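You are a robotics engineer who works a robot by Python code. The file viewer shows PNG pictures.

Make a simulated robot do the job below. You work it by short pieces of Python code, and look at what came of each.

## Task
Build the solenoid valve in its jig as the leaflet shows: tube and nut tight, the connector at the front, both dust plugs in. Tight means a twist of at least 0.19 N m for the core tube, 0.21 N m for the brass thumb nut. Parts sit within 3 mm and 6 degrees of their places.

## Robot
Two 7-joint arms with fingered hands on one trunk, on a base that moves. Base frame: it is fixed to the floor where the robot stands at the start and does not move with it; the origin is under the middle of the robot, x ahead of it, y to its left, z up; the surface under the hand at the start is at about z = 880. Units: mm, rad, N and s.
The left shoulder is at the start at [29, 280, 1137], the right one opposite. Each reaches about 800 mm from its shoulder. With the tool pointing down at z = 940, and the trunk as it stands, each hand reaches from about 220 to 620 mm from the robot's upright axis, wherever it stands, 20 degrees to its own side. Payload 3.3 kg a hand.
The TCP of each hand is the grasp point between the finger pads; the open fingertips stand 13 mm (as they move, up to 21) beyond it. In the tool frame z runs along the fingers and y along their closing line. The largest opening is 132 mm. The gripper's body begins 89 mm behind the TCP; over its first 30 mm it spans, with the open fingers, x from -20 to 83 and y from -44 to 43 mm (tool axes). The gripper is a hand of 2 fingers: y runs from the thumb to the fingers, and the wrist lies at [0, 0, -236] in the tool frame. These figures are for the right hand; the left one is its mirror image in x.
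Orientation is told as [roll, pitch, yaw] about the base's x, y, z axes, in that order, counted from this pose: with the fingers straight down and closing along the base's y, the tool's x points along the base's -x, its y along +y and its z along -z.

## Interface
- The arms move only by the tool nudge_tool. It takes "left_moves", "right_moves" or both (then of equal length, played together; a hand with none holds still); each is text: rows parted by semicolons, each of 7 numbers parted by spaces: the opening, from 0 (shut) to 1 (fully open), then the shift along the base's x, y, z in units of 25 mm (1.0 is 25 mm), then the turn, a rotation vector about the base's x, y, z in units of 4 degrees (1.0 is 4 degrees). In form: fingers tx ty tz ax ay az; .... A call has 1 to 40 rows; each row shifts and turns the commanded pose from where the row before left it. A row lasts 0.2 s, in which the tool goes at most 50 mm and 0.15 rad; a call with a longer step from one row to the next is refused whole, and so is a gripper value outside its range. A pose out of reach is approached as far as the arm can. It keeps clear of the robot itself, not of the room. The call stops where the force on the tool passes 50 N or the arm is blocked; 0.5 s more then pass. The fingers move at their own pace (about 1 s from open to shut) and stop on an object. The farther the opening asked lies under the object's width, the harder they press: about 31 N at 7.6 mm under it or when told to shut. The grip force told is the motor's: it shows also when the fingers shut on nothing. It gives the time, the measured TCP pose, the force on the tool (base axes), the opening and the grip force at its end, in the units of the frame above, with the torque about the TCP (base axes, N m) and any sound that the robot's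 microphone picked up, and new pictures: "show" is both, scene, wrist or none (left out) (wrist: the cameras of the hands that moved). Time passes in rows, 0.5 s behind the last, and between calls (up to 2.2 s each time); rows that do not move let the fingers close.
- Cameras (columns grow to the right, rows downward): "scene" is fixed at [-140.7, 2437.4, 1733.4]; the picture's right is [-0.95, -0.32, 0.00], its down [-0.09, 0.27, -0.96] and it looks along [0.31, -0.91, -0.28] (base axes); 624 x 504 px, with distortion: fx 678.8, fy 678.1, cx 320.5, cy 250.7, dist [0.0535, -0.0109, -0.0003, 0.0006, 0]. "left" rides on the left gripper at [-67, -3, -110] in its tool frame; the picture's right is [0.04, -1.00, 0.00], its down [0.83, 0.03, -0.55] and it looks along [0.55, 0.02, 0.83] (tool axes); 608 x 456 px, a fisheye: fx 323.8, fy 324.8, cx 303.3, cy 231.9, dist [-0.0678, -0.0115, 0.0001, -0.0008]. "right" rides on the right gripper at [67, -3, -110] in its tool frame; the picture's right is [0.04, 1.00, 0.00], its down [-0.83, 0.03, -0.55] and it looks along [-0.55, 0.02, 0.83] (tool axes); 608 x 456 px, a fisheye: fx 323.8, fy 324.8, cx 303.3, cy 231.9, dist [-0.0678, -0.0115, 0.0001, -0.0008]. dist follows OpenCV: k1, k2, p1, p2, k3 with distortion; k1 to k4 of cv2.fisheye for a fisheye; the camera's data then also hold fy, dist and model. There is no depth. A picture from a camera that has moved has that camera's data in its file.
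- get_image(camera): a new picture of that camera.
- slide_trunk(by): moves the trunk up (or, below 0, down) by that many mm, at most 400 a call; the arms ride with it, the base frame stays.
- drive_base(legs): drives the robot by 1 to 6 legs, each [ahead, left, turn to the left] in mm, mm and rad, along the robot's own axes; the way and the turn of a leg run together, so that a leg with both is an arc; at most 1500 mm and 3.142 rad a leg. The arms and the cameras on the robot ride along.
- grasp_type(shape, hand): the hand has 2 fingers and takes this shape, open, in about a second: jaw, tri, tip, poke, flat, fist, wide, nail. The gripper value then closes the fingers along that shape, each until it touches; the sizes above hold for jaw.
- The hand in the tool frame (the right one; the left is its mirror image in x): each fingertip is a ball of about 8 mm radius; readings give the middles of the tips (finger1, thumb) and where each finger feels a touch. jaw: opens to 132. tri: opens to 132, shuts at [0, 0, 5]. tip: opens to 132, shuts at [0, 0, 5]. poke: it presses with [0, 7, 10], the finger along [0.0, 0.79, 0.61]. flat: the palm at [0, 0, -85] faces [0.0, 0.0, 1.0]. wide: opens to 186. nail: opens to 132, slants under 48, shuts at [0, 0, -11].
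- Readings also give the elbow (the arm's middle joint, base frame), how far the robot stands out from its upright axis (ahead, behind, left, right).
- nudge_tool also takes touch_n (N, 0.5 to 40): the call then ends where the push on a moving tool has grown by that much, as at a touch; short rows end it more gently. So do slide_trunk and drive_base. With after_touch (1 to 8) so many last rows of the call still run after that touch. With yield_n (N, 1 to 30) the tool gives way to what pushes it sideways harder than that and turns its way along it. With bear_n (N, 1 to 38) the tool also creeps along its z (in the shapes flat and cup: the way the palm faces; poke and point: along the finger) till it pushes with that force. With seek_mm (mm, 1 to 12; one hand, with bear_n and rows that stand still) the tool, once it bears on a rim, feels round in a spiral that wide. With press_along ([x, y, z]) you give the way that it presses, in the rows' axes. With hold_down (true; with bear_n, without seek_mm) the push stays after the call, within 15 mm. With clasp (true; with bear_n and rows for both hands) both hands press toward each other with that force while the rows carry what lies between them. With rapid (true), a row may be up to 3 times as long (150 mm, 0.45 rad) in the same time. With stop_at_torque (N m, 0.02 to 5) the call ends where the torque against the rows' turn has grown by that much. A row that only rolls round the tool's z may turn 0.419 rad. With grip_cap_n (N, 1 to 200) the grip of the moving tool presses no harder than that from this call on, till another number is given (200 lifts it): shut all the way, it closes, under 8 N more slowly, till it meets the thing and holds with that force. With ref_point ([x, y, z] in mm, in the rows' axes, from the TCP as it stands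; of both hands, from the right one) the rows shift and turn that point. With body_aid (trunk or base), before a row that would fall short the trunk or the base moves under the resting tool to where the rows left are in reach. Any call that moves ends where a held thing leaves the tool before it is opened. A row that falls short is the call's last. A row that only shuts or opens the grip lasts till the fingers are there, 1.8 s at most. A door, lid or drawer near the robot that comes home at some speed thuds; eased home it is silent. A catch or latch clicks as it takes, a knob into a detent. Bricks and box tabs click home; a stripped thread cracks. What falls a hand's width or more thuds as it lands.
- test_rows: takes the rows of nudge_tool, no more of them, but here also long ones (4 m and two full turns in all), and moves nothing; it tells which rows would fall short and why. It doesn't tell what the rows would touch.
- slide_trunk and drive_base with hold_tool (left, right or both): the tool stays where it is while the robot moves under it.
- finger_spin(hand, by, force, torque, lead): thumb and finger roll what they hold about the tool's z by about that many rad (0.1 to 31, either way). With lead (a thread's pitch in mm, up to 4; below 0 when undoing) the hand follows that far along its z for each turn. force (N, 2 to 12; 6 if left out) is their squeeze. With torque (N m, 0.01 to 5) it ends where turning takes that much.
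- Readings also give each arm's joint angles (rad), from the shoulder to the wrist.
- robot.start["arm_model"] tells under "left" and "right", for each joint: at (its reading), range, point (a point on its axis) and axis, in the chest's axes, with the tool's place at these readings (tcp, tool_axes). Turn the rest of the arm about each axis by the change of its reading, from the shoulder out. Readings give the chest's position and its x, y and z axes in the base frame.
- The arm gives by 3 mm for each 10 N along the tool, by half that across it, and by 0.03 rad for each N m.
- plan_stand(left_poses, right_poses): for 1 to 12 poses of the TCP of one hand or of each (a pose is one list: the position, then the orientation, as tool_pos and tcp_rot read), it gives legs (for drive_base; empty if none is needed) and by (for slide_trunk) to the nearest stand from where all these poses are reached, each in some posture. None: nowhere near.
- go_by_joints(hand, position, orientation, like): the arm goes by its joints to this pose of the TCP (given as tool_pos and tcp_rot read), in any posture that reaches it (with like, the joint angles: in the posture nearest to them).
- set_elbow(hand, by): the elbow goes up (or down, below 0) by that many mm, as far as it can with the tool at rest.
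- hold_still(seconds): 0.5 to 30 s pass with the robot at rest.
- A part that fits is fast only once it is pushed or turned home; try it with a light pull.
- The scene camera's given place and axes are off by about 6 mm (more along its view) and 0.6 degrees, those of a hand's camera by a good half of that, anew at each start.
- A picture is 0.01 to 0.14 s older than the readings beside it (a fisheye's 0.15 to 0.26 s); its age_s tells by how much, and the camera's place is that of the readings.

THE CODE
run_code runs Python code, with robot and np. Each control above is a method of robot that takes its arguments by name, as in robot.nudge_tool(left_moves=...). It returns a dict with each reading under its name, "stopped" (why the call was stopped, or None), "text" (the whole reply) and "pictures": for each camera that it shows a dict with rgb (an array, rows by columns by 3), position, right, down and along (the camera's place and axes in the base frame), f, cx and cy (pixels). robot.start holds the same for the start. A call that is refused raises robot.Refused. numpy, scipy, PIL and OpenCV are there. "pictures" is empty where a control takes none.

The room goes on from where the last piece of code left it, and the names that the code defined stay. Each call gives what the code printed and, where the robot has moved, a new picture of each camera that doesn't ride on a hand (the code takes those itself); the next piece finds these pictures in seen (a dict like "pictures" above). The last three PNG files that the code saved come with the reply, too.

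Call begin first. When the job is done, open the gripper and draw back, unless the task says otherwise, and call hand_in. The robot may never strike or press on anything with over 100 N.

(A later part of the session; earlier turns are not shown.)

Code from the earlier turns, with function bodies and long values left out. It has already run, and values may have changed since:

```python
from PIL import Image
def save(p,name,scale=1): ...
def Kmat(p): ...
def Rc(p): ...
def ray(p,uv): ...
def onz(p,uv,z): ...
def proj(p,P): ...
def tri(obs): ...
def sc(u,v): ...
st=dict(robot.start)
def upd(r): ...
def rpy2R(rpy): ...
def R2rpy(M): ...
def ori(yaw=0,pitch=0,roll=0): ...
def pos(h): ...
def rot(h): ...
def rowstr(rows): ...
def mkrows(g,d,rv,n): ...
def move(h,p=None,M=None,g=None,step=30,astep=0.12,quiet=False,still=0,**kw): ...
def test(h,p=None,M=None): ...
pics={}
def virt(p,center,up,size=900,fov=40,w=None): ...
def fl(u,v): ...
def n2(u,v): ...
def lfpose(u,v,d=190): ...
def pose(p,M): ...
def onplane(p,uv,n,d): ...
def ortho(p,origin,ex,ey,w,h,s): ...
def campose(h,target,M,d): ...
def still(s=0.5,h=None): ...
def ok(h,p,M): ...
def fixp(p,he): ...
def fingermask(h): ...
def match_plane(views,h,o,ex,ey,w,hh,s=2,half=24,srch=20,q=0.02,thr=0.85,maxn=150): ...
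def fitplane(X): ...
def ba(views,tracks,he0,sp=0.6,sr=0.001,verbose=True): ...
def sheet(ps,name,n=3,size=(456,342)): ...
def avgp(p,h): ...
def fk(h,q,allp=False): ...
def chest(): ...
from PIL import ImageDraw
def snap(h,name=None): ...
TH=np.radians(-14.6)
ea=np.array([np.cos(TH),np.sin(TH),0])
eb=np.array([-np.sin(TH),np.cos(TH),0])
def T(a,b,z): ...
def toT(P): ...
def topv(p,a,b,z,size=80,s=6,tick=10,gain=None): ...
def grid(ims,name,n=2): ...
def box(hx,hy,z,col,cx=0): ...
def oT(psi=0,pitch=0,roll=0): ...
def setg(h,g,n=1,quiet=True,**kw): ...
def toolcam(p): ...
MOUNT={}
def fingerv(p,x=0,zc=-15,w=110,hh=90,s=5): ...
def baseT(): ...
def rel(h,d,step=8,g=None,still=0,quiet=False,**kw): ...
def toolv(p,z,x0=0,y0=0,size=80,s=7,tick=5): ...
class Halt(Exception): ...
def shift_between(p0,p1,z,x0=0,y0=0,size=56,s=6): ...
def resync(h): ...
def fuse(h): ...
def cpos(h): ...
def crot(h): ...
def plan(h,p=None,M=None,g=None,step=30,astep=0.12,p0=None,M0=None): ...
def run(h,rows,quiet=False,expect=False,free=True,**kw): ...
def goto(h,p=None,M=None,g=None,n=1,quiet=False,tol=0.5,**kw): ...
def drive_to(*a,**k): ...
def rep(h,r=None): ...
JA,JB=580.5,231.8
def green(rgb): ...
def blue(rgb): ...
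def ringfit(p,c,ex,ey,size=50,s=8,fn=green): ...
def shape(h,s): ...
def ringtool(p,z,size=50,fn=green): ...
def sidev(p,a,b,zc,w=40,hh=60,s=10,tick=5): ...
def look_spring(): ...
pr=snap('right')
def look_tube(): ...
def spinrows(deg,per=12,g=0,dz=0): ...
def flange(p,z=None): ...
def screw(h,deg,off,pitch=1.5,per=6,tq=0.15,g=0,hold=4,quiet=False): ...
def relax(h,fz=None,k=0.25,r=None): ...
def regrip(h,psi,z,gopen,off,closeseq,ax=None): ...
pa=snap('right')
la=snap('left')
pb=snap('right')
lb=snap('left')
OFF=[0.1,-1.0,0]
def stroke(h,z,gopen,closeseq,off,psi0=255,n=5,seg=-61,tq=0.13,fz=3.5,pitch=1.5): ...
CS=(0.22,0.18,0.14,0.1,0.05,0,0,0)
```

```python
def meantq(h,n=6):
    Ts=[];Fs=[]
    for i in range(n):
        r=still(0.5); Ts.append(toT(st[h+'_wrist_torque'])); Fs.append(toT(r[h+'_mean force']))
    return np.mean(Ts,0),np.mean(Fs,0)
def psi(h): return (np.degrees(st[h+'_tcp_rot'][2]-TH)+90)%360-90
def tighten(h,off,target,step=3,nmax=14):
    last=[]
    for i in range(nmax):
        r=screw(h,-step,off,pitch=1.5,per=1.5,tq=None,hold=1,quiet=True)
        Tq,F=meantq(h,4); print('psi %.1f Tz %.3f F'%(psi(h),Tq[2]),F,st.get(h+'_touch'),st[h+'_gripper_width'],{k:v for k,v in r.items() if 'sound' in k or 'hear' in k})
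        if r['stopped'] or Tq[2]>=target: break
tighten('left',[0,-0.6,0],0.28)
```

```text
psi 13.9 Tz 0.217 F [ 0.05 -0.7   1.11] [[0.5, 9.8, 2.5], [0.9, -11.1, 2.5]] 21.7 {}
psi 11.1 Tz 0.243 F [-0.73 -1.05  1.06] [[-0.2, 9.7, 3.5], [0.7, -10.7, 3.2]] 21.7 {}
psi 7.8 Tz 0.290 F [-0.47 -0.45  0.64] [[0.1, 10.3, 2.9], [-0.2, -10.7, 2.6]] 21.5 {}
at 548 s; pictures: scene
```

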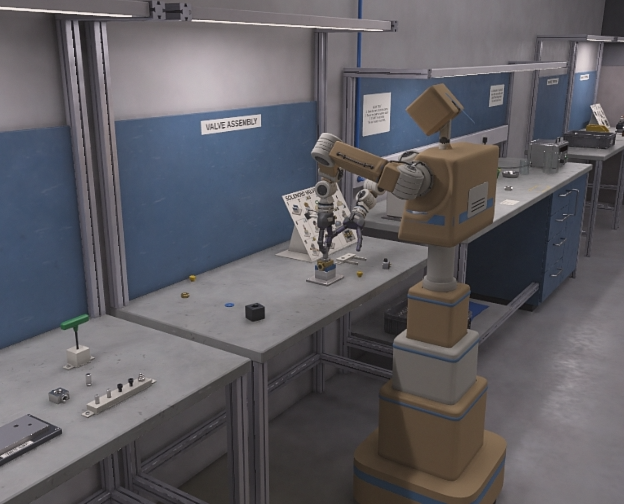

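```python
print(meantq('left',8))
run('left',[[g,0,0,0,0,0,0] for g in (0.12,0.16,0.2,0.26,0.33)]); print(meantq('left',6)); resync('left')
rel('left',[0,0,60],step=8,still=2)
pr=snap('right','tube_done'); p=snap('left')
grid([sidev(pr,JA,JB,990,70,100,8),np.pad(topv(p,JA,JB,959.6,70,8,5),((0,240),(0,0),(0,0)))],'a.png',2)
```

```text
(array([0.02, 0.  , 0.27]), array([-0.27, -0.63,  0.91]))
l t=553.8 abz=[ 579.91  234.14 1001.3 ] rpψ=[0.46 0.23 7.32] mF=[-0.01 -0.08  0.57] T=[0.   0.   0.01] w=43.1 gf=0.2
(array([-0.  ,  0.01, -0.  ]), array([ 0.16,  0.1 , -0.09]))
l t=558.9 abz=[ 580.49  233.88 1059.6 ] rpψ=[0.46 0.23 7.32] mF=[-0.03  0.28  0.06] T=[-0.03  0.02  0.03] w=43.6 gf=0.0
at 559 s; pictures: scene, a.png
```

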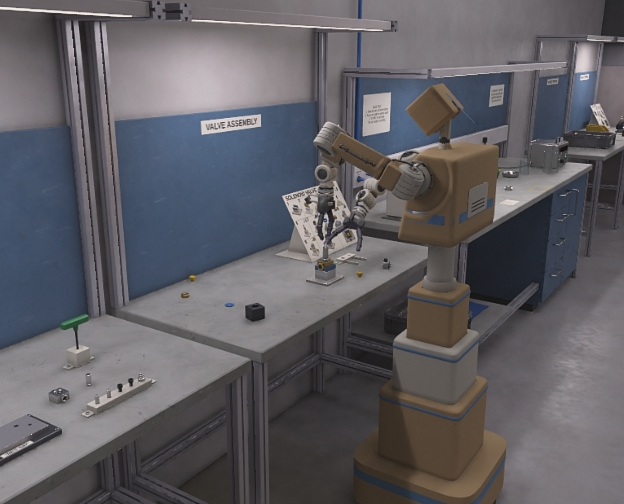

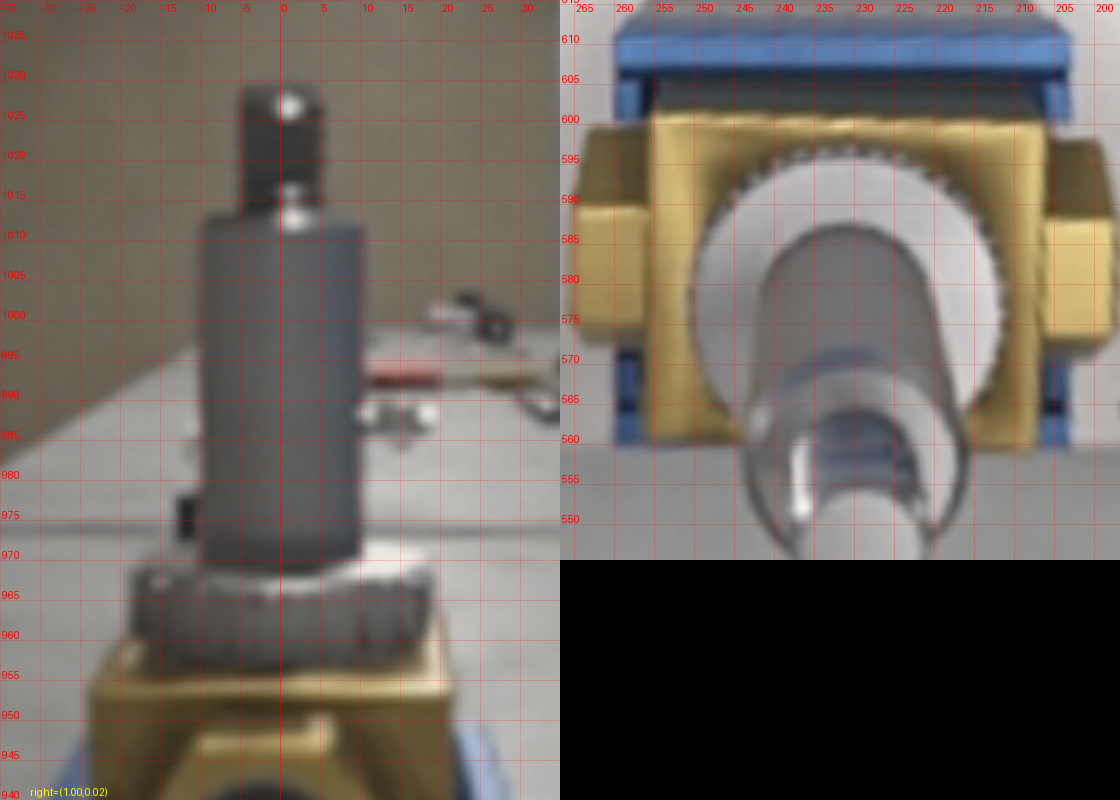

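```python
shape('left','jaw')
goto('left',T(560,450,1075),oT(120),n=0,g=0.6)
print(ok('left',T(561,692,1000),oT(250.6)))
goto('left',T(561,692,1000),oT(250.6)); p1=snap('left')
goto('left',T(561,692,955),oT(250.6),step=15); p2=snap('left')
print(st['left_joint angles'])
grid([topv(p,561,692,922,80,8,5) for p in (p1,p2)],'a.png'); save(p2,'b.png',2)
```

```text
l t=564.5 abz=[ 562.45  450.32 1075.3 ] rpψ=[ -0.06   0.06 120.43] mF=[0.01 0.15 0.22] T=[-0.01  0.01  0.05] w=79.4 gf=0.0
True
l t=569.6 abz=[561.31 691.93 999.9 ] rpψ=[ -0.06  -0.06 250.84] mF=[0.2  0.21 0.04] T=[ 0.02  0.01 -0.04] w=79.5 gf=0.1
l t=570.7 abz=[561.74 692.25 956.2 ] rpψ=[ -0.06  -0.06 250.84] mF=[0.74 0.18 0.09] T=[-0.   -0.02  0.02] w=79.5 gf=0.0
[1.653, 0.897, -2.295, 0.654, -1.164, 0.545, 1.08]
at 571 s; pictures: scene, a.png, b.png
```

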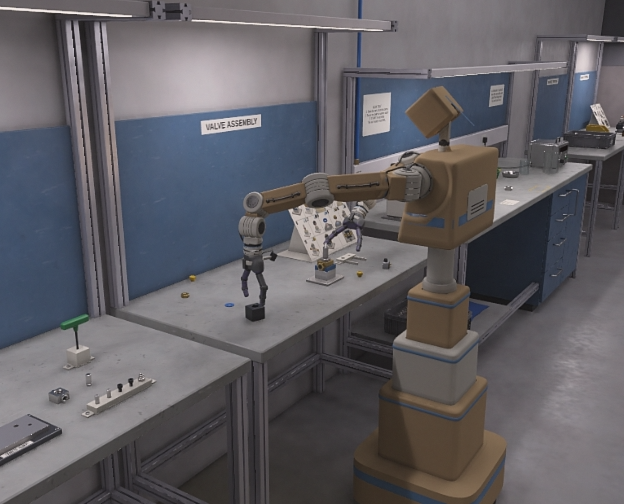

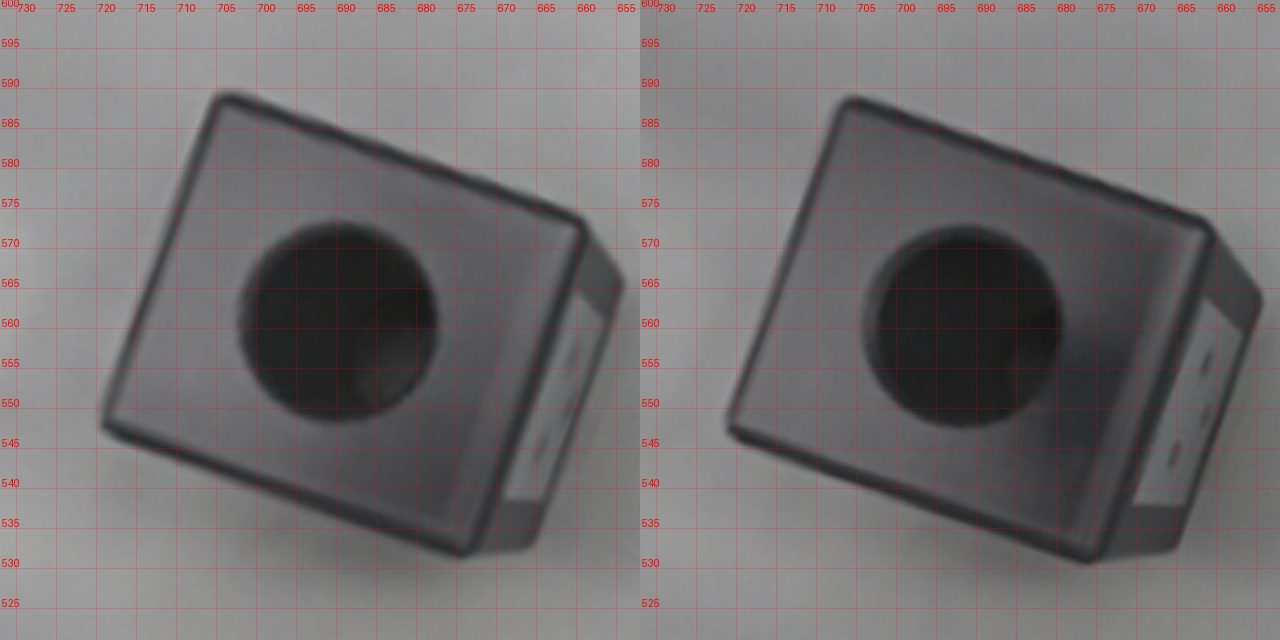

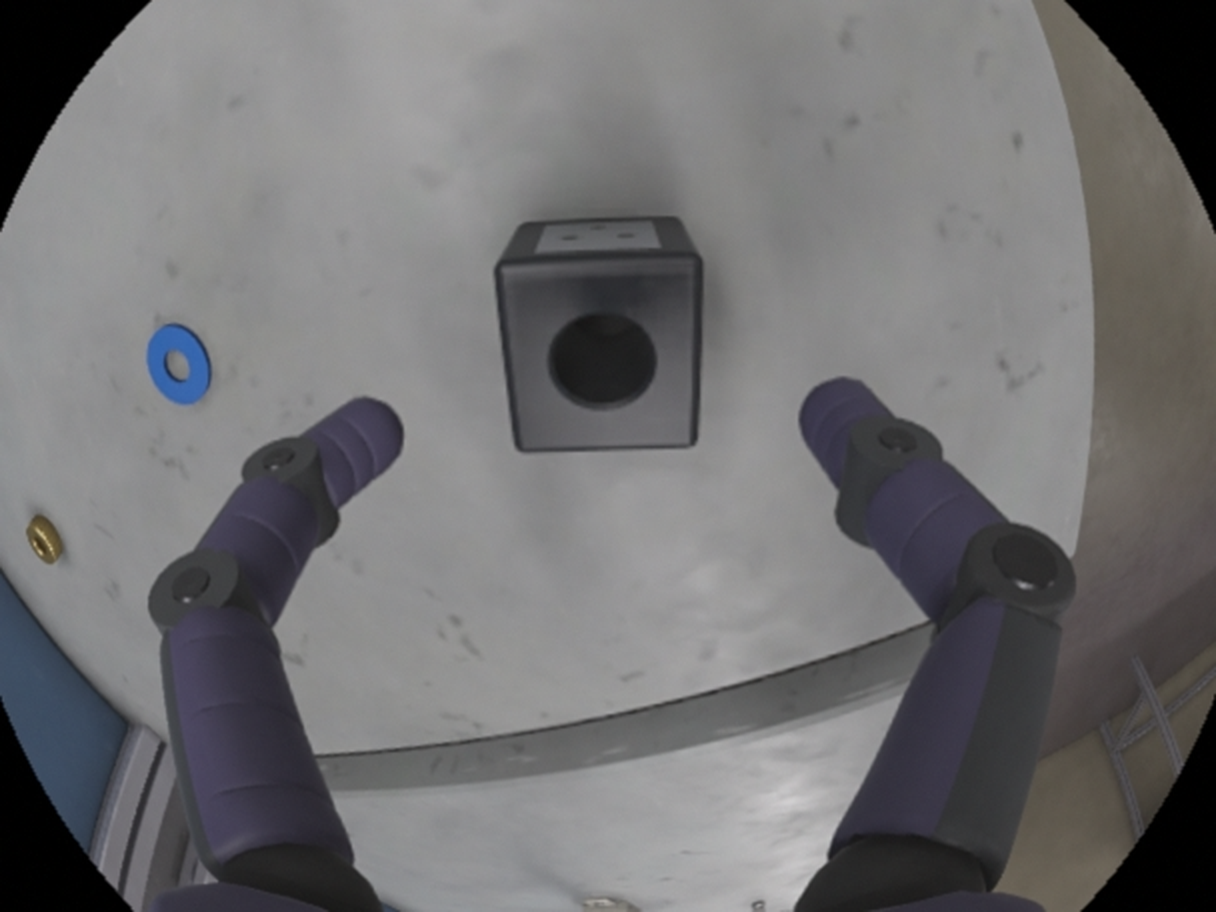

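```python
M=oT(250.5)
goto('left',T(560.3,690.8,917)+M@[0,0.6,0],M,step=6); p=snap('left'); zc0=pos('left')[2]
grid([toolv(p,zc0-924.5,size=80,s=8),toolv(p,zc0-881,size=80,s=8)],'a.png')
```

```text
l t=572.7 abz=[560.57 690.4  916.  ] rpψ=[ -0.06  -0.06 250.84] mF=[0.25 0.24 0.23] T=[-0.03 -0.03 -0.01] w=79.5 gf=0.0
at 573 s; pictures: scene, a.png
```

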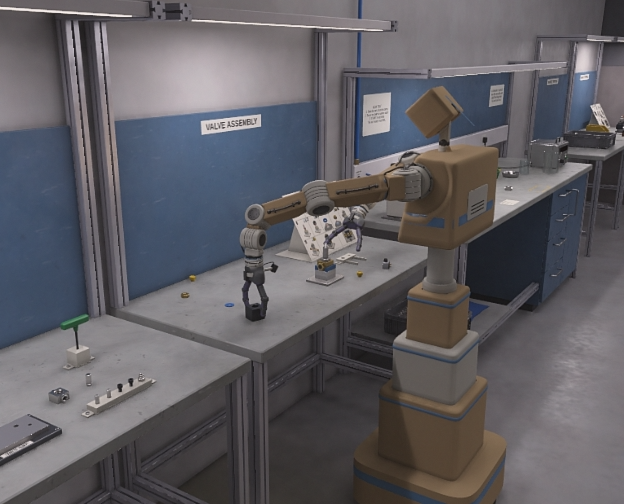

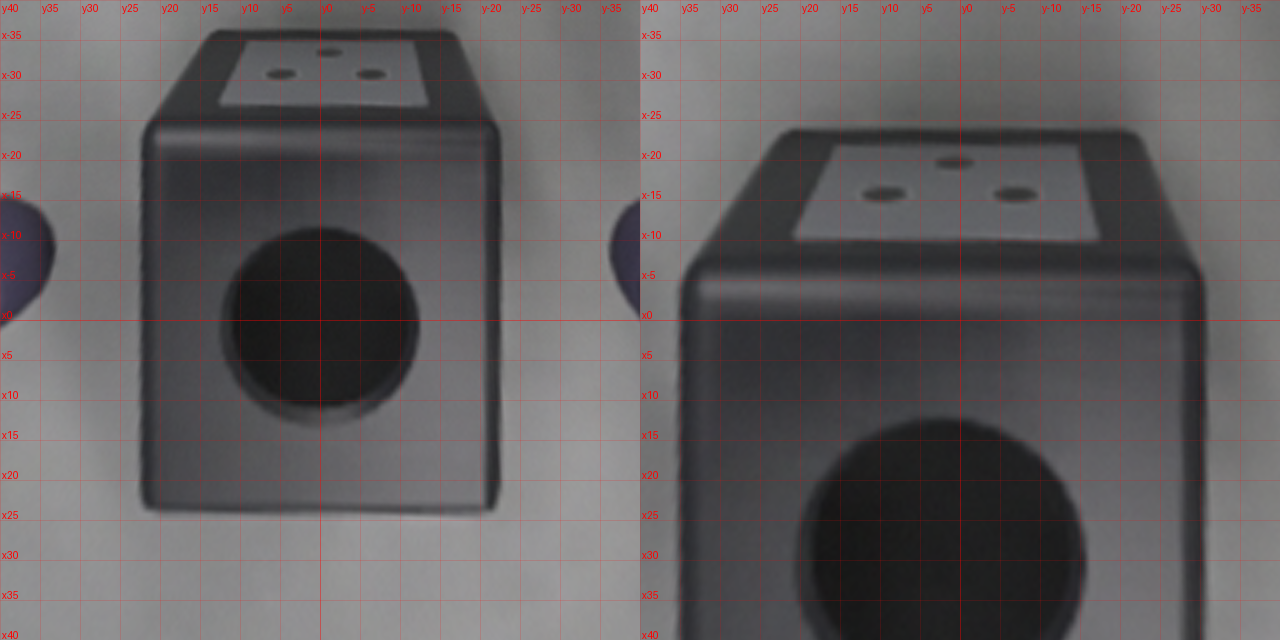

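```python
pics['coil_sock']=p
def planev(p,c,ex,ey,w,hh,s,tick=5,lab=(0,0)):
    im=Image.fromarray(ortho(p,c,ex,ey,w,hh,s)); d=ImageDraw.Draw(im,'RGBA')
    for z in range(int(np.ceil((lab[1]-hh/2)/tick))*tick,int(lab[1]+hh/2)+1,tick):
        y=hh*s/2-(z-lab[1])*s; d.line([(0,y),(w*s,y)],fill=(255,0,0,45)); d.text((2,y-11),str(z),fill='red')
    for v in range(int(np.ceil((lab[0]-w/2)/tick))*tick,int(lab[0]+w/2)+1,tick):
        x=w*s/2+(v-lab[0])*s; d.line([(x,0),(x,hh*s)],fill=(255,0,0,45)); d.text((x+2,2),str(v),fill='red')
    return np.array(im)
a=planev(toolcam(p),[-24.0,0,zc0-903],[0,1,0],[0,0,-1],60,60,10,lab=(0,22))
run('left',[[g,0,0,0,0,0,0] for g in (0.45,0.38,0.33,0.25,0.1,0,0,0)]); zc0=pos('left')[2]
rel('left',[0,0,6],step=2,still=3); p1=snap('left')
grid([a,toolv(p1,zc0-924.5,size=60,s=10)],'a.png')
```

```text
l t=575.5 abz=[560.52 690.59 915.6 ] rpψ=[ -0.06  -0.06 250.84] mF=[-0.22 -0.03 -0.11] T=[-0.03  0.05 -0.01] w=42.9 gf=31.2 {'left_touch': [[-0.7, 22.3, 3.8], [-0.4, -22.6, 3.5]]}
l t=576.9 abz=[560.57 690.4  922.5 ] rpψ=[ -0.06  -0.06 250.84] mF=[ 0.08  0.18 -2.64] T=[-0.    0.05 -0.02] w=42.9 gf=31.3 {'left_touch': [[-0.2, 22.7, 4.5], [0.5, -23.1, 3.4]]}
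at 577 s; pictures: scene, a.png
```

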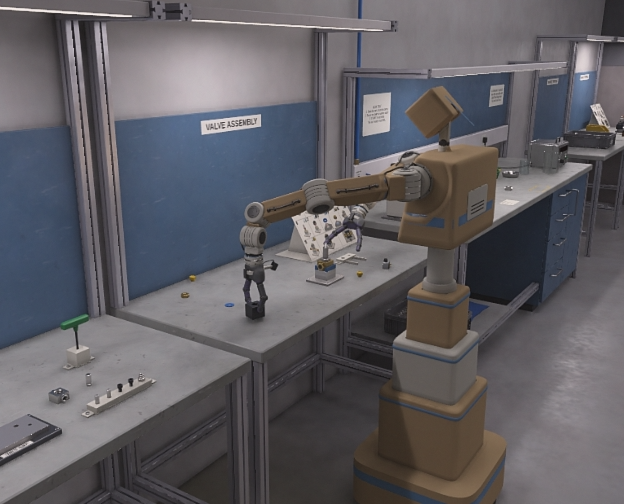

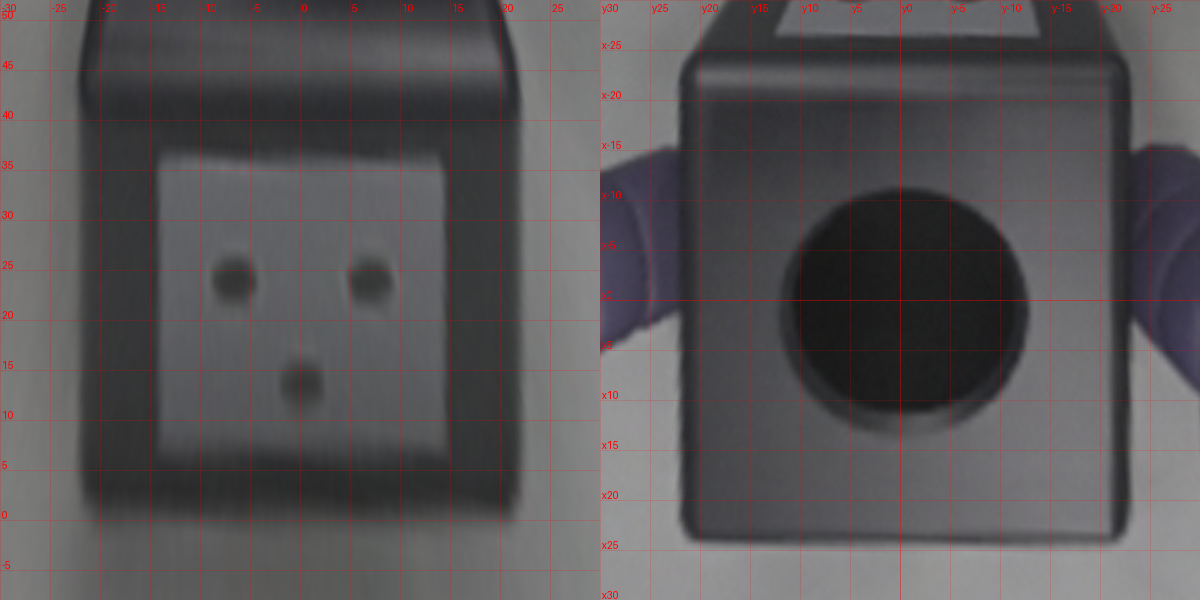

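```python
move('left',T(565,600,960),oT(220),step=7,astep=0.05,quiet=True)
move('left',T(575,400,1072),oT(180),step=8,astep=0.05,quiet=True)
goto('left',T(580.0,232.2,1072),oT(180),step=7)
def look2(zc,ztool,ztarget,size=70,s=7):
    p=snap('left'); pr=snap('right'); print('cam',toT(p['position']-p['R']@MOUNT['left'][0]),'cmd',toT(cpos('left')))
    return [sidev(pr,JA,JB,zc,size,size,s),toolv(p,ztool,size=size,s=s),toolv(p,pos('left')[2]-ztarget,size=size,s=s)]
grid(look2(1040,zc0-924,959.6,80),'a.png',3)
```

```text
l t=593.1 abz=[ 579.46  232.27 1072.8 ] rpψ=[ -0.23  -0.11 180.01] mF=[ 0.05  0.32 -2.76] T=[-0.    0.05  0.01] w=42.8 gf=30.7 {'left_touch': [[0.2, 22.9, 4.0], [-0.3, -22.7, 4.1]]}
cam [ 579.01  231.57 1073.63] cmd [ 579.89  232.21 1072.16]
at 593 s; pictures: scene, a.png
```

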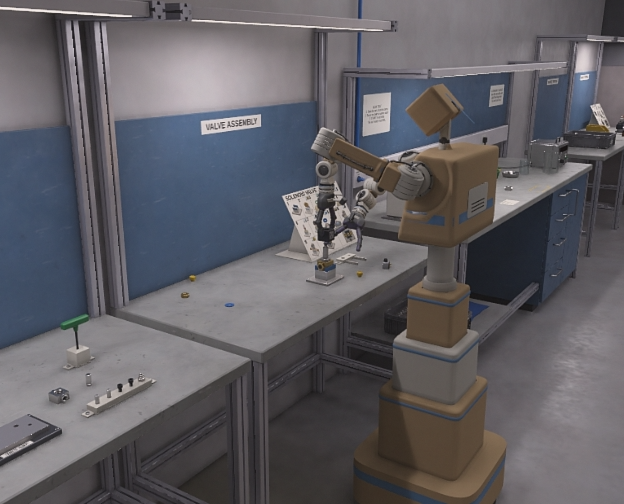

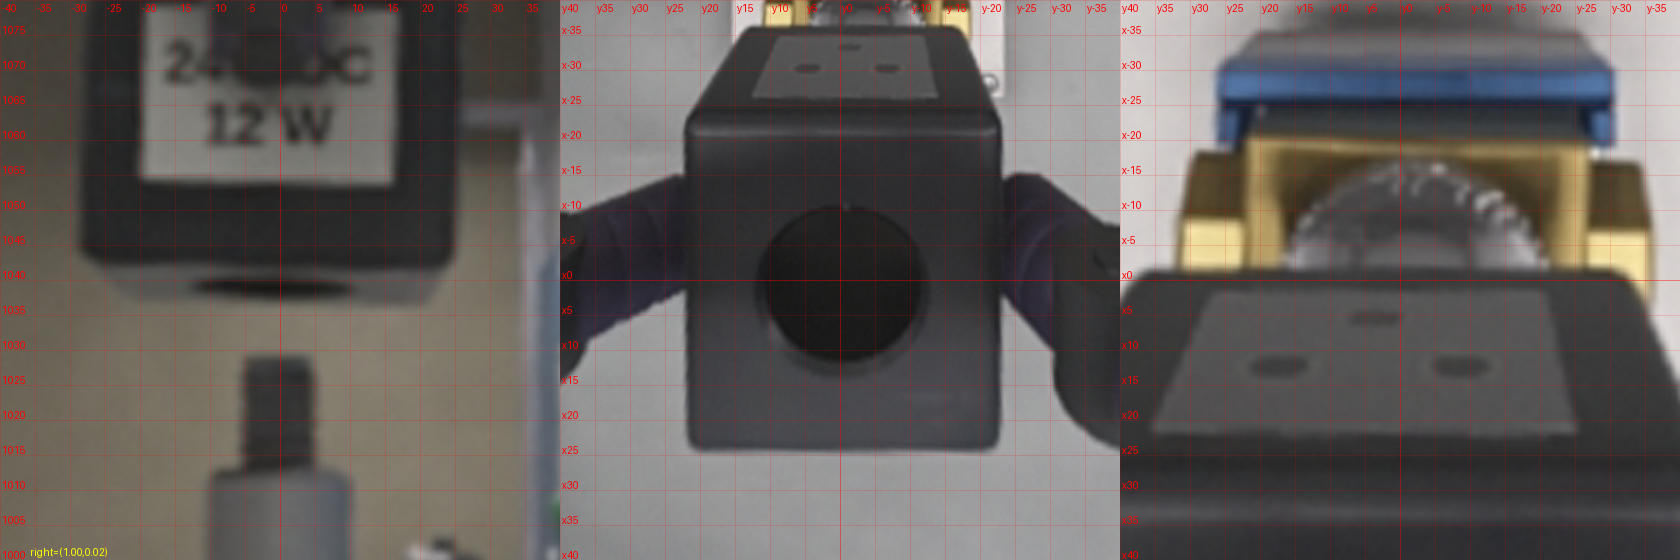

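```python
rel('left',[0.8,1.0,-20],step=3,still=3,touch_n=3)
ims=look2(1020,zc0-924,959.6,80)
grid(ims,'a.png',3)
```

```text
l t=595.2 abz=[ 580.36  231.98 1052.4 ] rpψ=[ -0.23  -0.11 180.01] mF=[-0.3   0.2  -3.03] T=[0.   0.03 0.  ] w=42.8 gf=31.3 {'left_touch': [[-0.1, 23.1, 3.8], [-0.2, -22.9, 3.6]]}
cam [ 579.8   231.51 1052.92] cmd [ 580.63  232.97 1052.21]
at 595 s; pictures: scene, a.png
```

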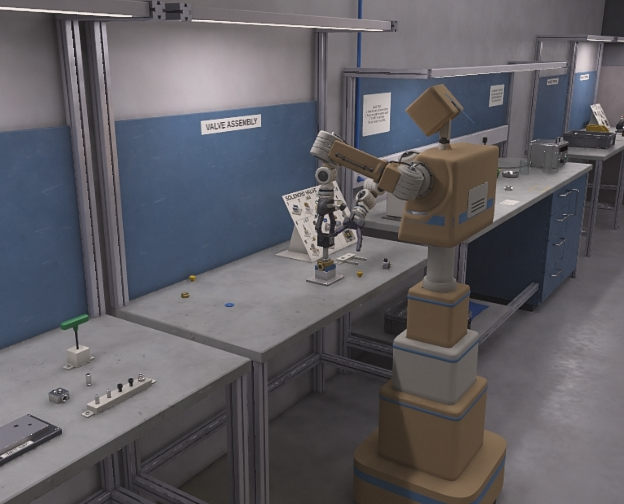

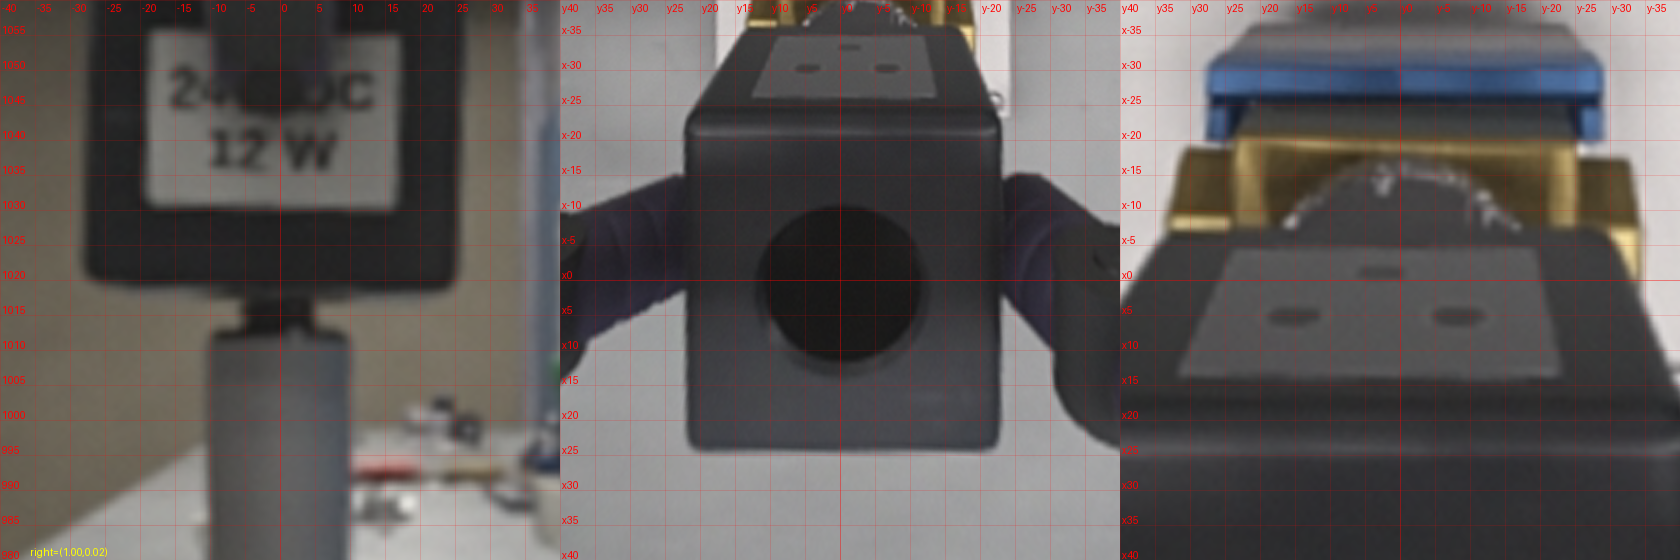

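```python
r=rel('left',[0.4,0,-52],step=2,touch_n=5,expect=True); still(1,'left')
grid(look2(990,zc0-924,959.6,80),'a.png',3)
```

```text
l t=601.4 abz=[ 581.24  233.76 1004.5 ] rpψ=[ -0.23  -0.11 180.01] F=[-0.3 -0.4 -0.7] T=[-0.02 -0.03  0.  ] w=42.8 gf=31.4 STOP: stopped in row 27 (left hand): the force on the tool changed by as much as was asked; the commanded pose now lies on the row's line, as far along as the tool got {'left_touch': [[-0.4, 22.6, 3.9], [0.1, -22.9, 3.7]]}
l t=602.4 abz=[ 581.24  233.76 1004.5 ] rpψ=[ -0.23  -0.11 180.01] mF=[-0.46  0.18 -1.05] T=[ 0.01 -0.02 -0.03] w=42.8 gf=30.7 {'left_touch': [[-0.1, 22.4, 3.4], [-0.5, -22.1, 4.2]]}
cam [ 580.77  232.8  1004.98] cmd [ 581.24  233.76 1004.5 ]
at 602 s; pictures: scene, a.png
```

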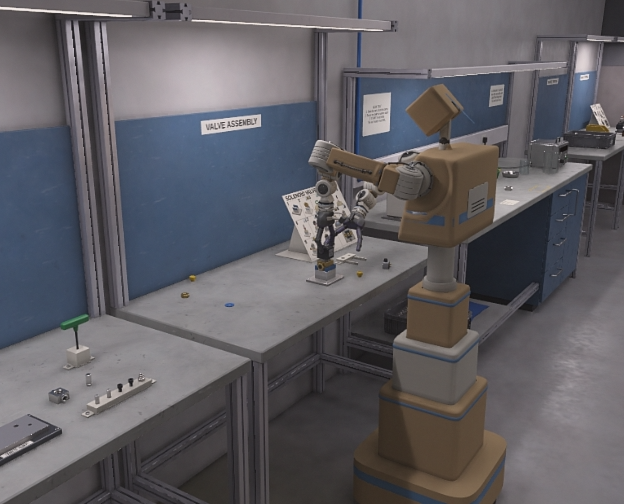

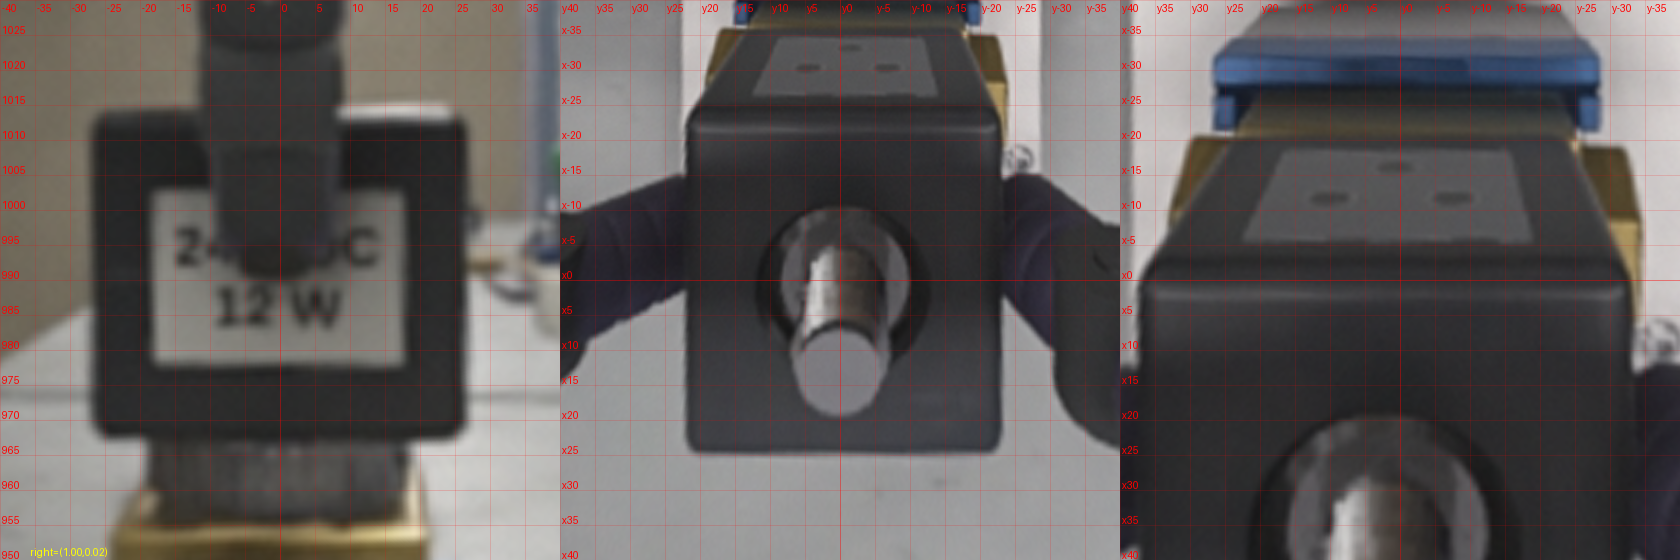

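```python
rel('left',[0,0,-2.2],step=0.7,still=4,free=False)
rel('left',[0,0,1.7],step=0.7,still=2,free=False)
run('left',[[g,0,0,0,0,0,0] for g in (0.28,0.32,0.36,0.42,0.5)]); resync('left')
rel('left',[0,0,60],step=8,still=2)
pr=snap('right','coil_done'); p=snap('left','coil_top')
grid([sidev(pr,JA,JB,990,80,80,8),topv(p,JA,JB,1012.9,80,8,5)],'a.png',2)
goto('left',T(560,420,1075),oT(90),n=0)
goto('right',T(540,20,1070),oT(90,-25),n=0)
goto('right',T(480,-120,1090),oT(45,0),n=0)
```

```text
l t=604.0 abz=[ 581.1   233.52 1004.1 ] rpψ=[ -0.23  -0.11 180.01] mF=[-0.79  0.92  3.36] T=[-0.01 -0.02  0.01] w=42.8 gf=31.5 {'left_touch': [[-0.1, 22.8, 4.2], [0.2, -23.1, 3.7]]}
l t=605.1 abz=[ 581.17  233.64 1004.5 ] rpψ=[ -0.23  -0.11 180.01] mF=[-0.65 -0.4  -0.85] T=[-0.04  0.01 -0.01] w=42.8 gf=30.4 {'left_touch': [[-0.5, 22.8, 3.9], [-0.6, -23.3, 4.8]]}
l t=606.9 abz=[ 581.22  233.86 1004.1 ] rpψ=[ -0.23  -0.11 180.01] mF=[ 0.03 -0.36  0.01] T=[0.01 0.02 0.01] w=64.6 gf=0.1
l t=609.0 abz=[ 580.22  232.15 1064.2 ] rpψ=[ -0.23  -0.11 180.01] mF=[-0.   0.4  0.6] T=[0.01 0.   0.01] w=64.8 gf=0.1
l t=613.0 abz=[ 559.49  420.41 1074.3 ] rpψ=[-0.06  0.11 89.83] mF=[ 0.08  0.01 -0.06] T=[-0.01 -0.01 -0.02] w=64.8 gf=0.1
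r t=615.5 abz=[ 540.03   19.45 1071.1 ] rpψ=[ -0.06 -24.98  89.89] mF=[-0.19 -0.23  0.03] T=[-0.01  0.02 -0.01] w=131.0 gf=0.1
r t=617.6 abz=[ 480.27 -120.84 1088.3 ] rpψ=[ 0.11  0.   44.91] mF=[ 0.08 -0.38  0.13] T=[0.01 0.   0.01] w=131.0 gf=0.0
at 618 s; pictures: scene, a.png
```

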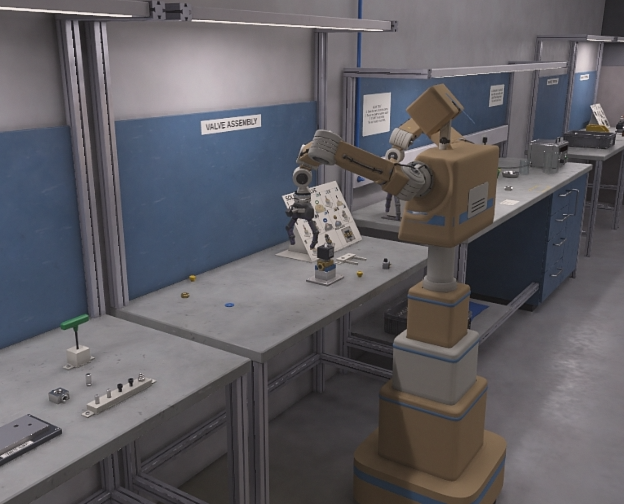

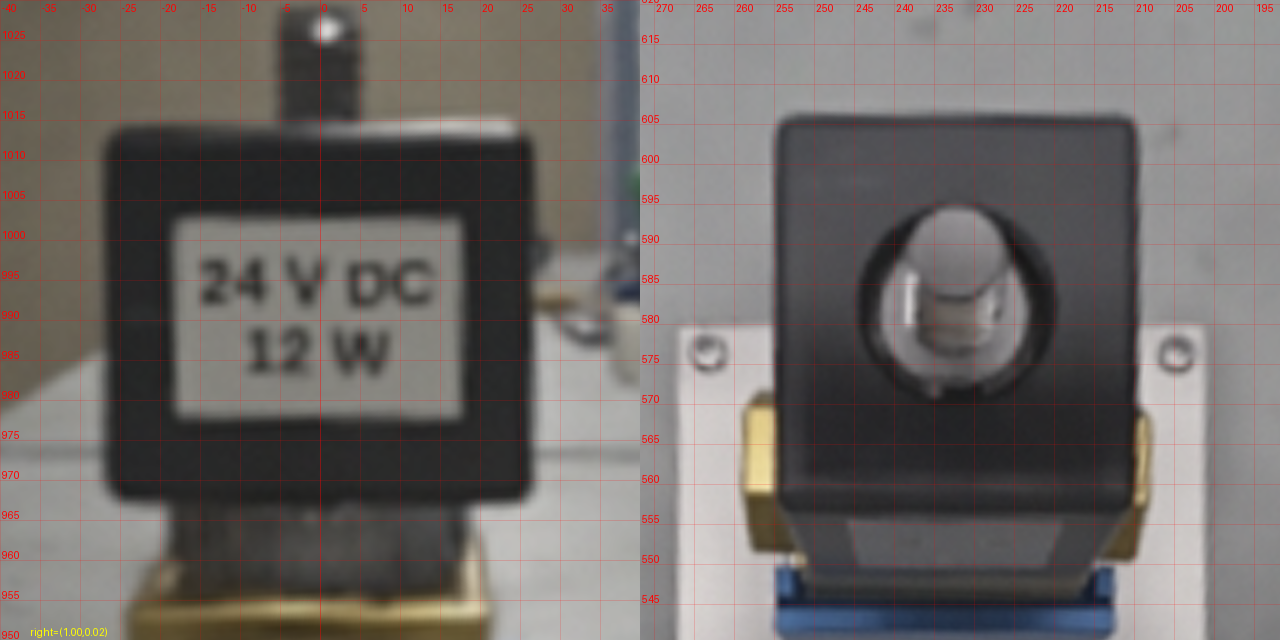

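```python
drive_to(200,165,-12); rep('left'); rep('right')
print(ok('left',T(580,232,1045),oT(90)),ok('left',T(708,645,960),oT(90)))
goto('left',T(708,645,960),oT(90),n=0)
shape('left','nail'); setg('left',0.33,1,quiet=False)
goto('left',T(708,645,900),oT(90),step=15); p=snap('left')
o=ringfit(p,T(708,645,882.5),-eb,ea,60,fn=blue); print([(toT(c),round(w,1),round(h_,1)) for c,w,h_ in o])
grid([toolv(p,pos('left')[2]-882.5,size=70,s=8)],'a.png',1); save(p,'b.png',2); pics['w0']=p
```

```text
base [198.48 165.16 -12.21] None {}
l t=620.5 abz=[ 649.63  429.42 1075.3 ] rpψ=[-0.06  0.06 77.28] F=[ 0.6 -0.2 -0.4] T=[-0.03  0.    0.01] w=64.8 gf=0.1
r t=620.5 abz=[ 455.81  -80.09 1087.6 ] rpψ=[ 0.11  0.06 32.53] F=[ 0.4  0.2 -1. ] T=[-0.01 -0.01  0.01] w=131.0 gf=0.1
True True
l t=622.8 abz=[709.03 644.54 959.4 ] rpψ=[-0.29  0.23 89.71] mF=[0.14 0.46 0.2 ] T=[ 0.01 -0.01  0.02] w=64.8 gf=0.1
l t=626.0 abz=[709.27 644.39 959.4 ] rpψ=[-0.34  0.17 89.71] mF=[-0.05 -0.12 -0.08] T=[-0.    0.01  0.01] w=36.6 gf=0.0
l t=628.1 abz=[706.31 645.07 900.9 ] rpψ=[ 0.11 -0.11 89.89] mF=[ 0.3  -0.32 -0.47] T=[-0.03 -0.02 -0.01] w=41.0 gf=0.0
[(array([708.65, 644.42, 882.5 ]), 32.5, 32.9), (array([708.71, 644.52, 882.5 ]), 13.1, 13.5)]
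at 628 s; pictures: scene, a.png, b.png
```

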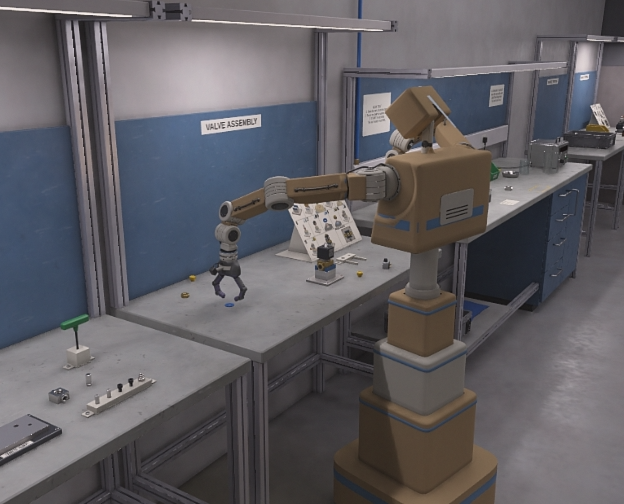

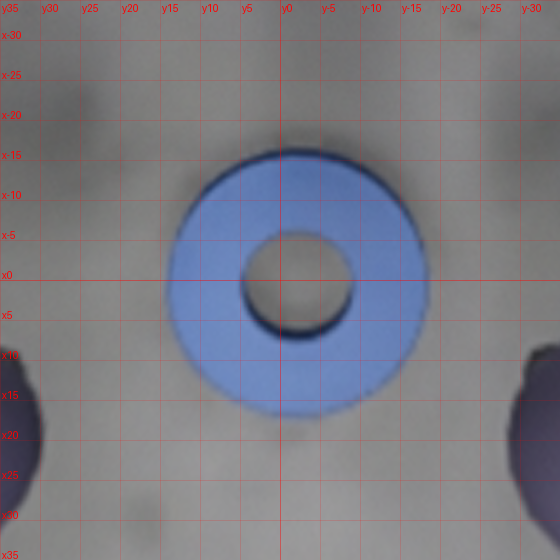

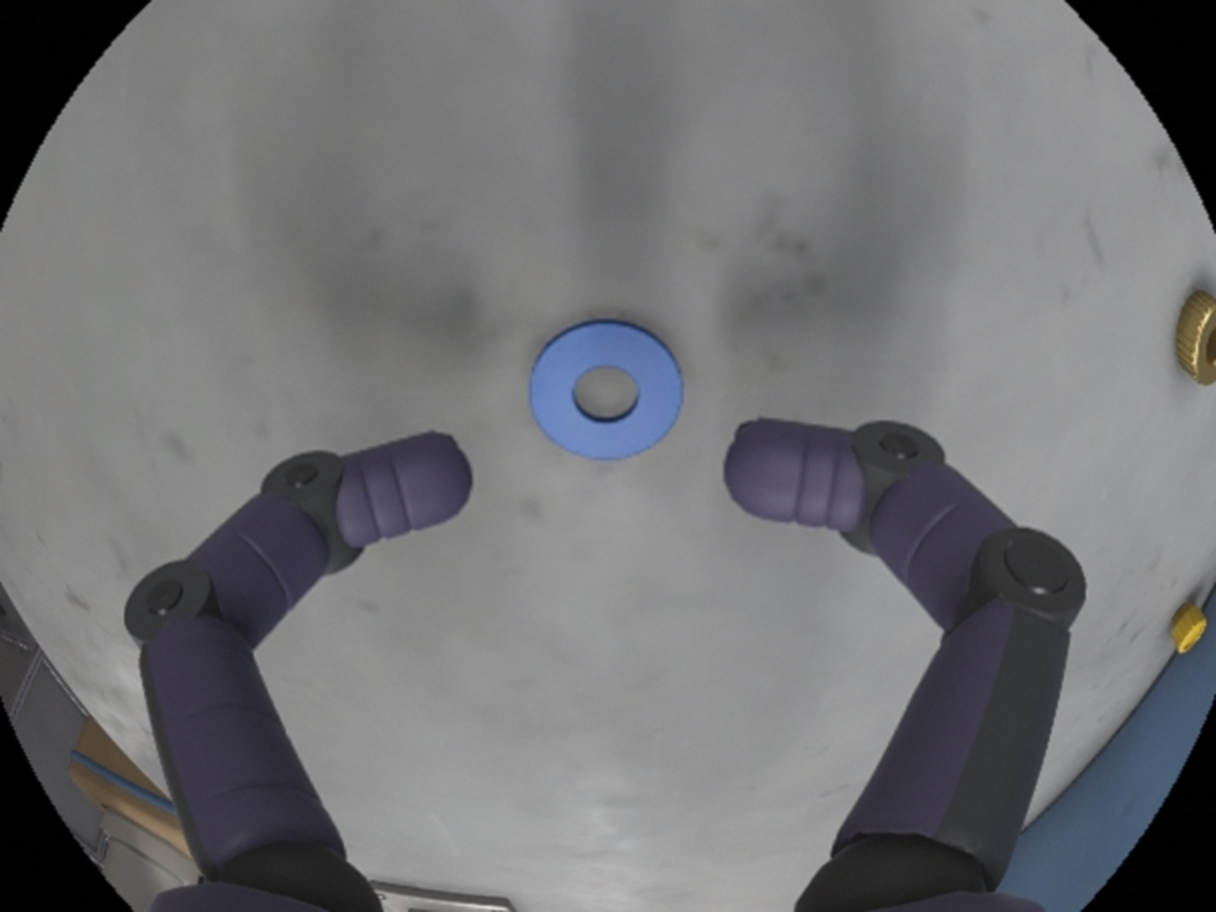

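```python
goto('left',T(708.2,644.3,885),oT(90),step=5)
r=rel('left',[0,0,-12],step=1.2,touch_n=2.5,expect=True); still(0.5,'left')
p=snap('left'); grid([toolv(p,pos('left')[2]-883,size=60,s=9)],'a.png',1)
```

```text
l t=629.4 abz=[708.85 644.8  885.8 ] rpψ=[ 0.17 -0.11 89.89] mF=[-0.1   0.05 -0.04] T=[-0.03  0.02  0.  ] w=41.0 gf=0.0
l t=631.7 abz=[707.8  643.29 877.  ] rpψ=[ 0.17 -0.11 89.89] F=[-0.7 -0.3  1. ] T=[ 0.01  0.   -0.02] w=42.3 gf=0.1 STOP: stopped in row 9 (left hand): the force on the tool changed by as much as was asked; the commanded pose now lies on the row's line, as far along as the tool got {'left_touch': [[-0.6, 26.0, -2.2], None]}
l t=632.2 abz=[707.8  643.29 877.3 ] rpψ=[ 0.17 -0.11 89.89] mF=[0.17 0.5  1.17] T=[0.   0.03 0.04] w=42.3 gf=0.0 {'left_touch': [[0.2, 26.0, -2.1], None]}
at 632 s; pictures: scene, a.png
```

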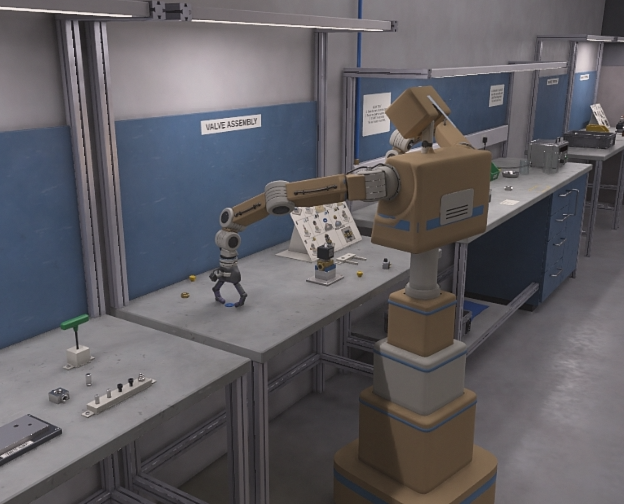

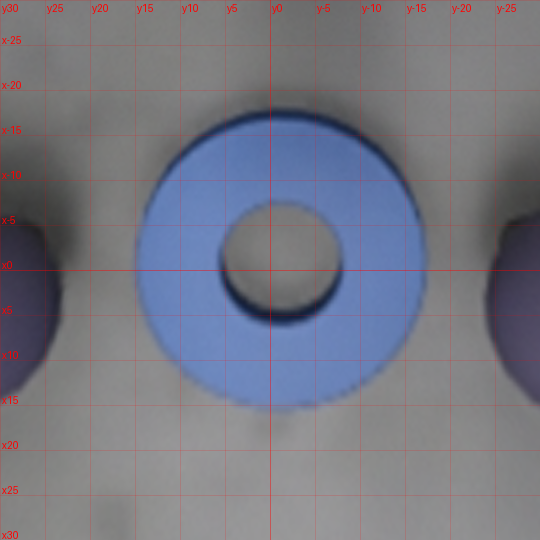

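```python
r=run('left',[[0,0,0,0,0,0,0]]*6,grip_cap_n=5,bear_n=3); print(st['left_fingertips'])
p1=snap('left'); z1=pos('left')[2]
rel('left',[0,0,16],step=8,still=4); print(st['left_fingertips'])
p2=snap('left')
grid([toolv(p1,z1-883,size=60,s=9),toolv(p2,z1-883,size=60,s=9)],'a.png',2)
```

```text
l t=634.9 abz=[707.03 645.46 878.1 ] rpψ=[ 0.11 -0.17 89.89] mF=[0.56 0.4  3.22] T=[-0.01 -0.    0.03] w=22.2 gf=5.1 {'left_touch': [[-1.9, 12.5, -4.1], [1.7, -19.0, -3.7]]}
[[0.1, 16.7, -10.0], [-0.5, -23.4, -11.9]]
l t=636.1 abz=[706.86 642.94 892.3 ] rpψ=[ 0.11 -0.11 89.89] mF=[ 0.32 -0.45 -0.09] T=[-0.   -0.02  0.  ] w=22.2 gf=4.7 {'left_touch': [[-3.6, 11.2, -3.4], [2.1, -18.2, -2.7]]}
[[0.1, 16.7, -10.0], [-0.5, -23.4, -11.9]]
at 636 s; pictures: scene, a.png
```

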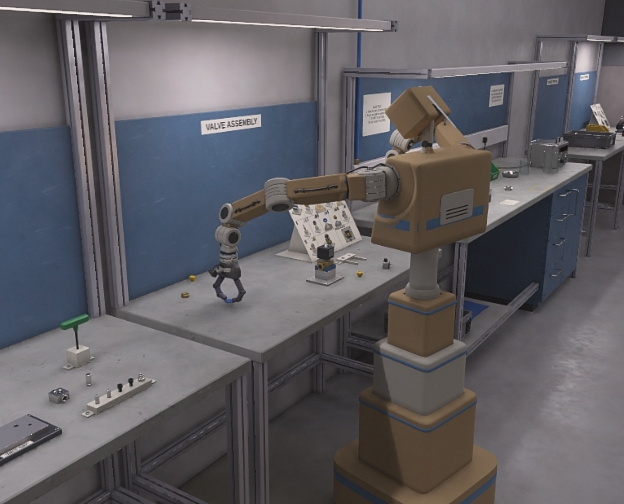

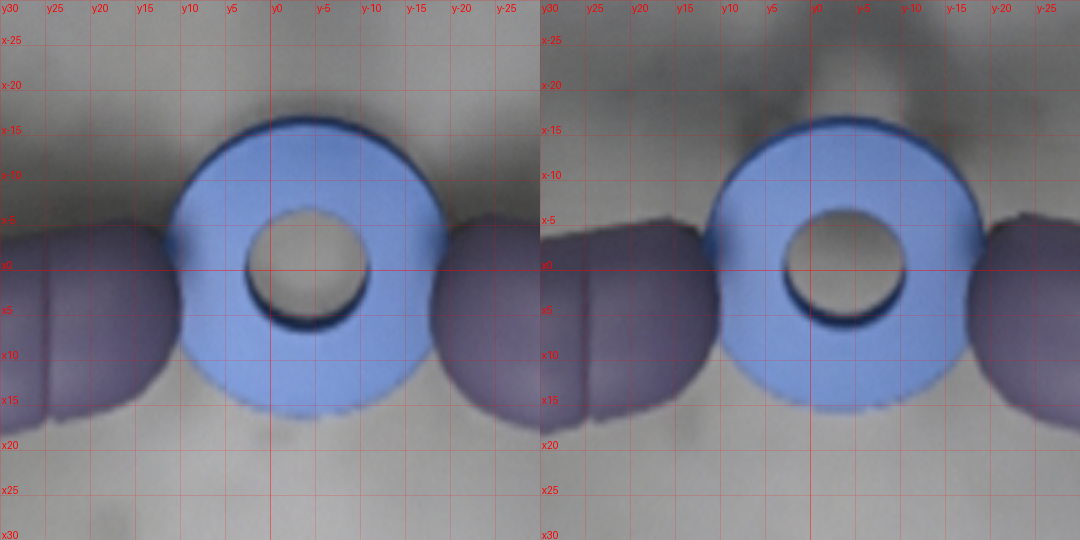

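```python
move('left',T(660,520,960),oT(90),step=8,quiet=True)
move('left',T(600,340,1042),oT(90),step=8,quiet=True)
goto('left',T(580.5-3.8,232.5,1042),oT(90),step=7)
goto('left',T(580.5-3.8,232.5,1029),oT(90),step=3)
p=snap('left'); zz=pos('left')[2]
grid([toolv(p,-4.7,size=60,s=9),toolv(p,zz-1029,size=60,s=9),toolv(p,zz-1012.9,size=60,s=9)],'a.png',3)
```

```text
l t=650.6 abz=[ 577.6   231.47 1042.1 ] rpψ=[ 0.11 -0.11 90.06] mF=[ 0.16 -0.05 -0.12] T=[0.02 0.05 0.01] w=22.1 gf=5.3 {'left_touch': [[-4.2, 12.0, -3.1], [1.7, -19.4, -2.5]]}
l t=652.1 abz=[ 577.98  232.4  1029.8 ] rpψ=[ 0.11 -0.11 90.06] mF=[ 0.18  0.21 -0.1 ] T=[ 0.01 -0.02 -0.01] w=22.1 gf=4.9 {'left_touch': [[-4.0, 12.0, -2.7], [2.3, -19.9, -2.9]]}
at 652 s; pictures: scene, a.png
```

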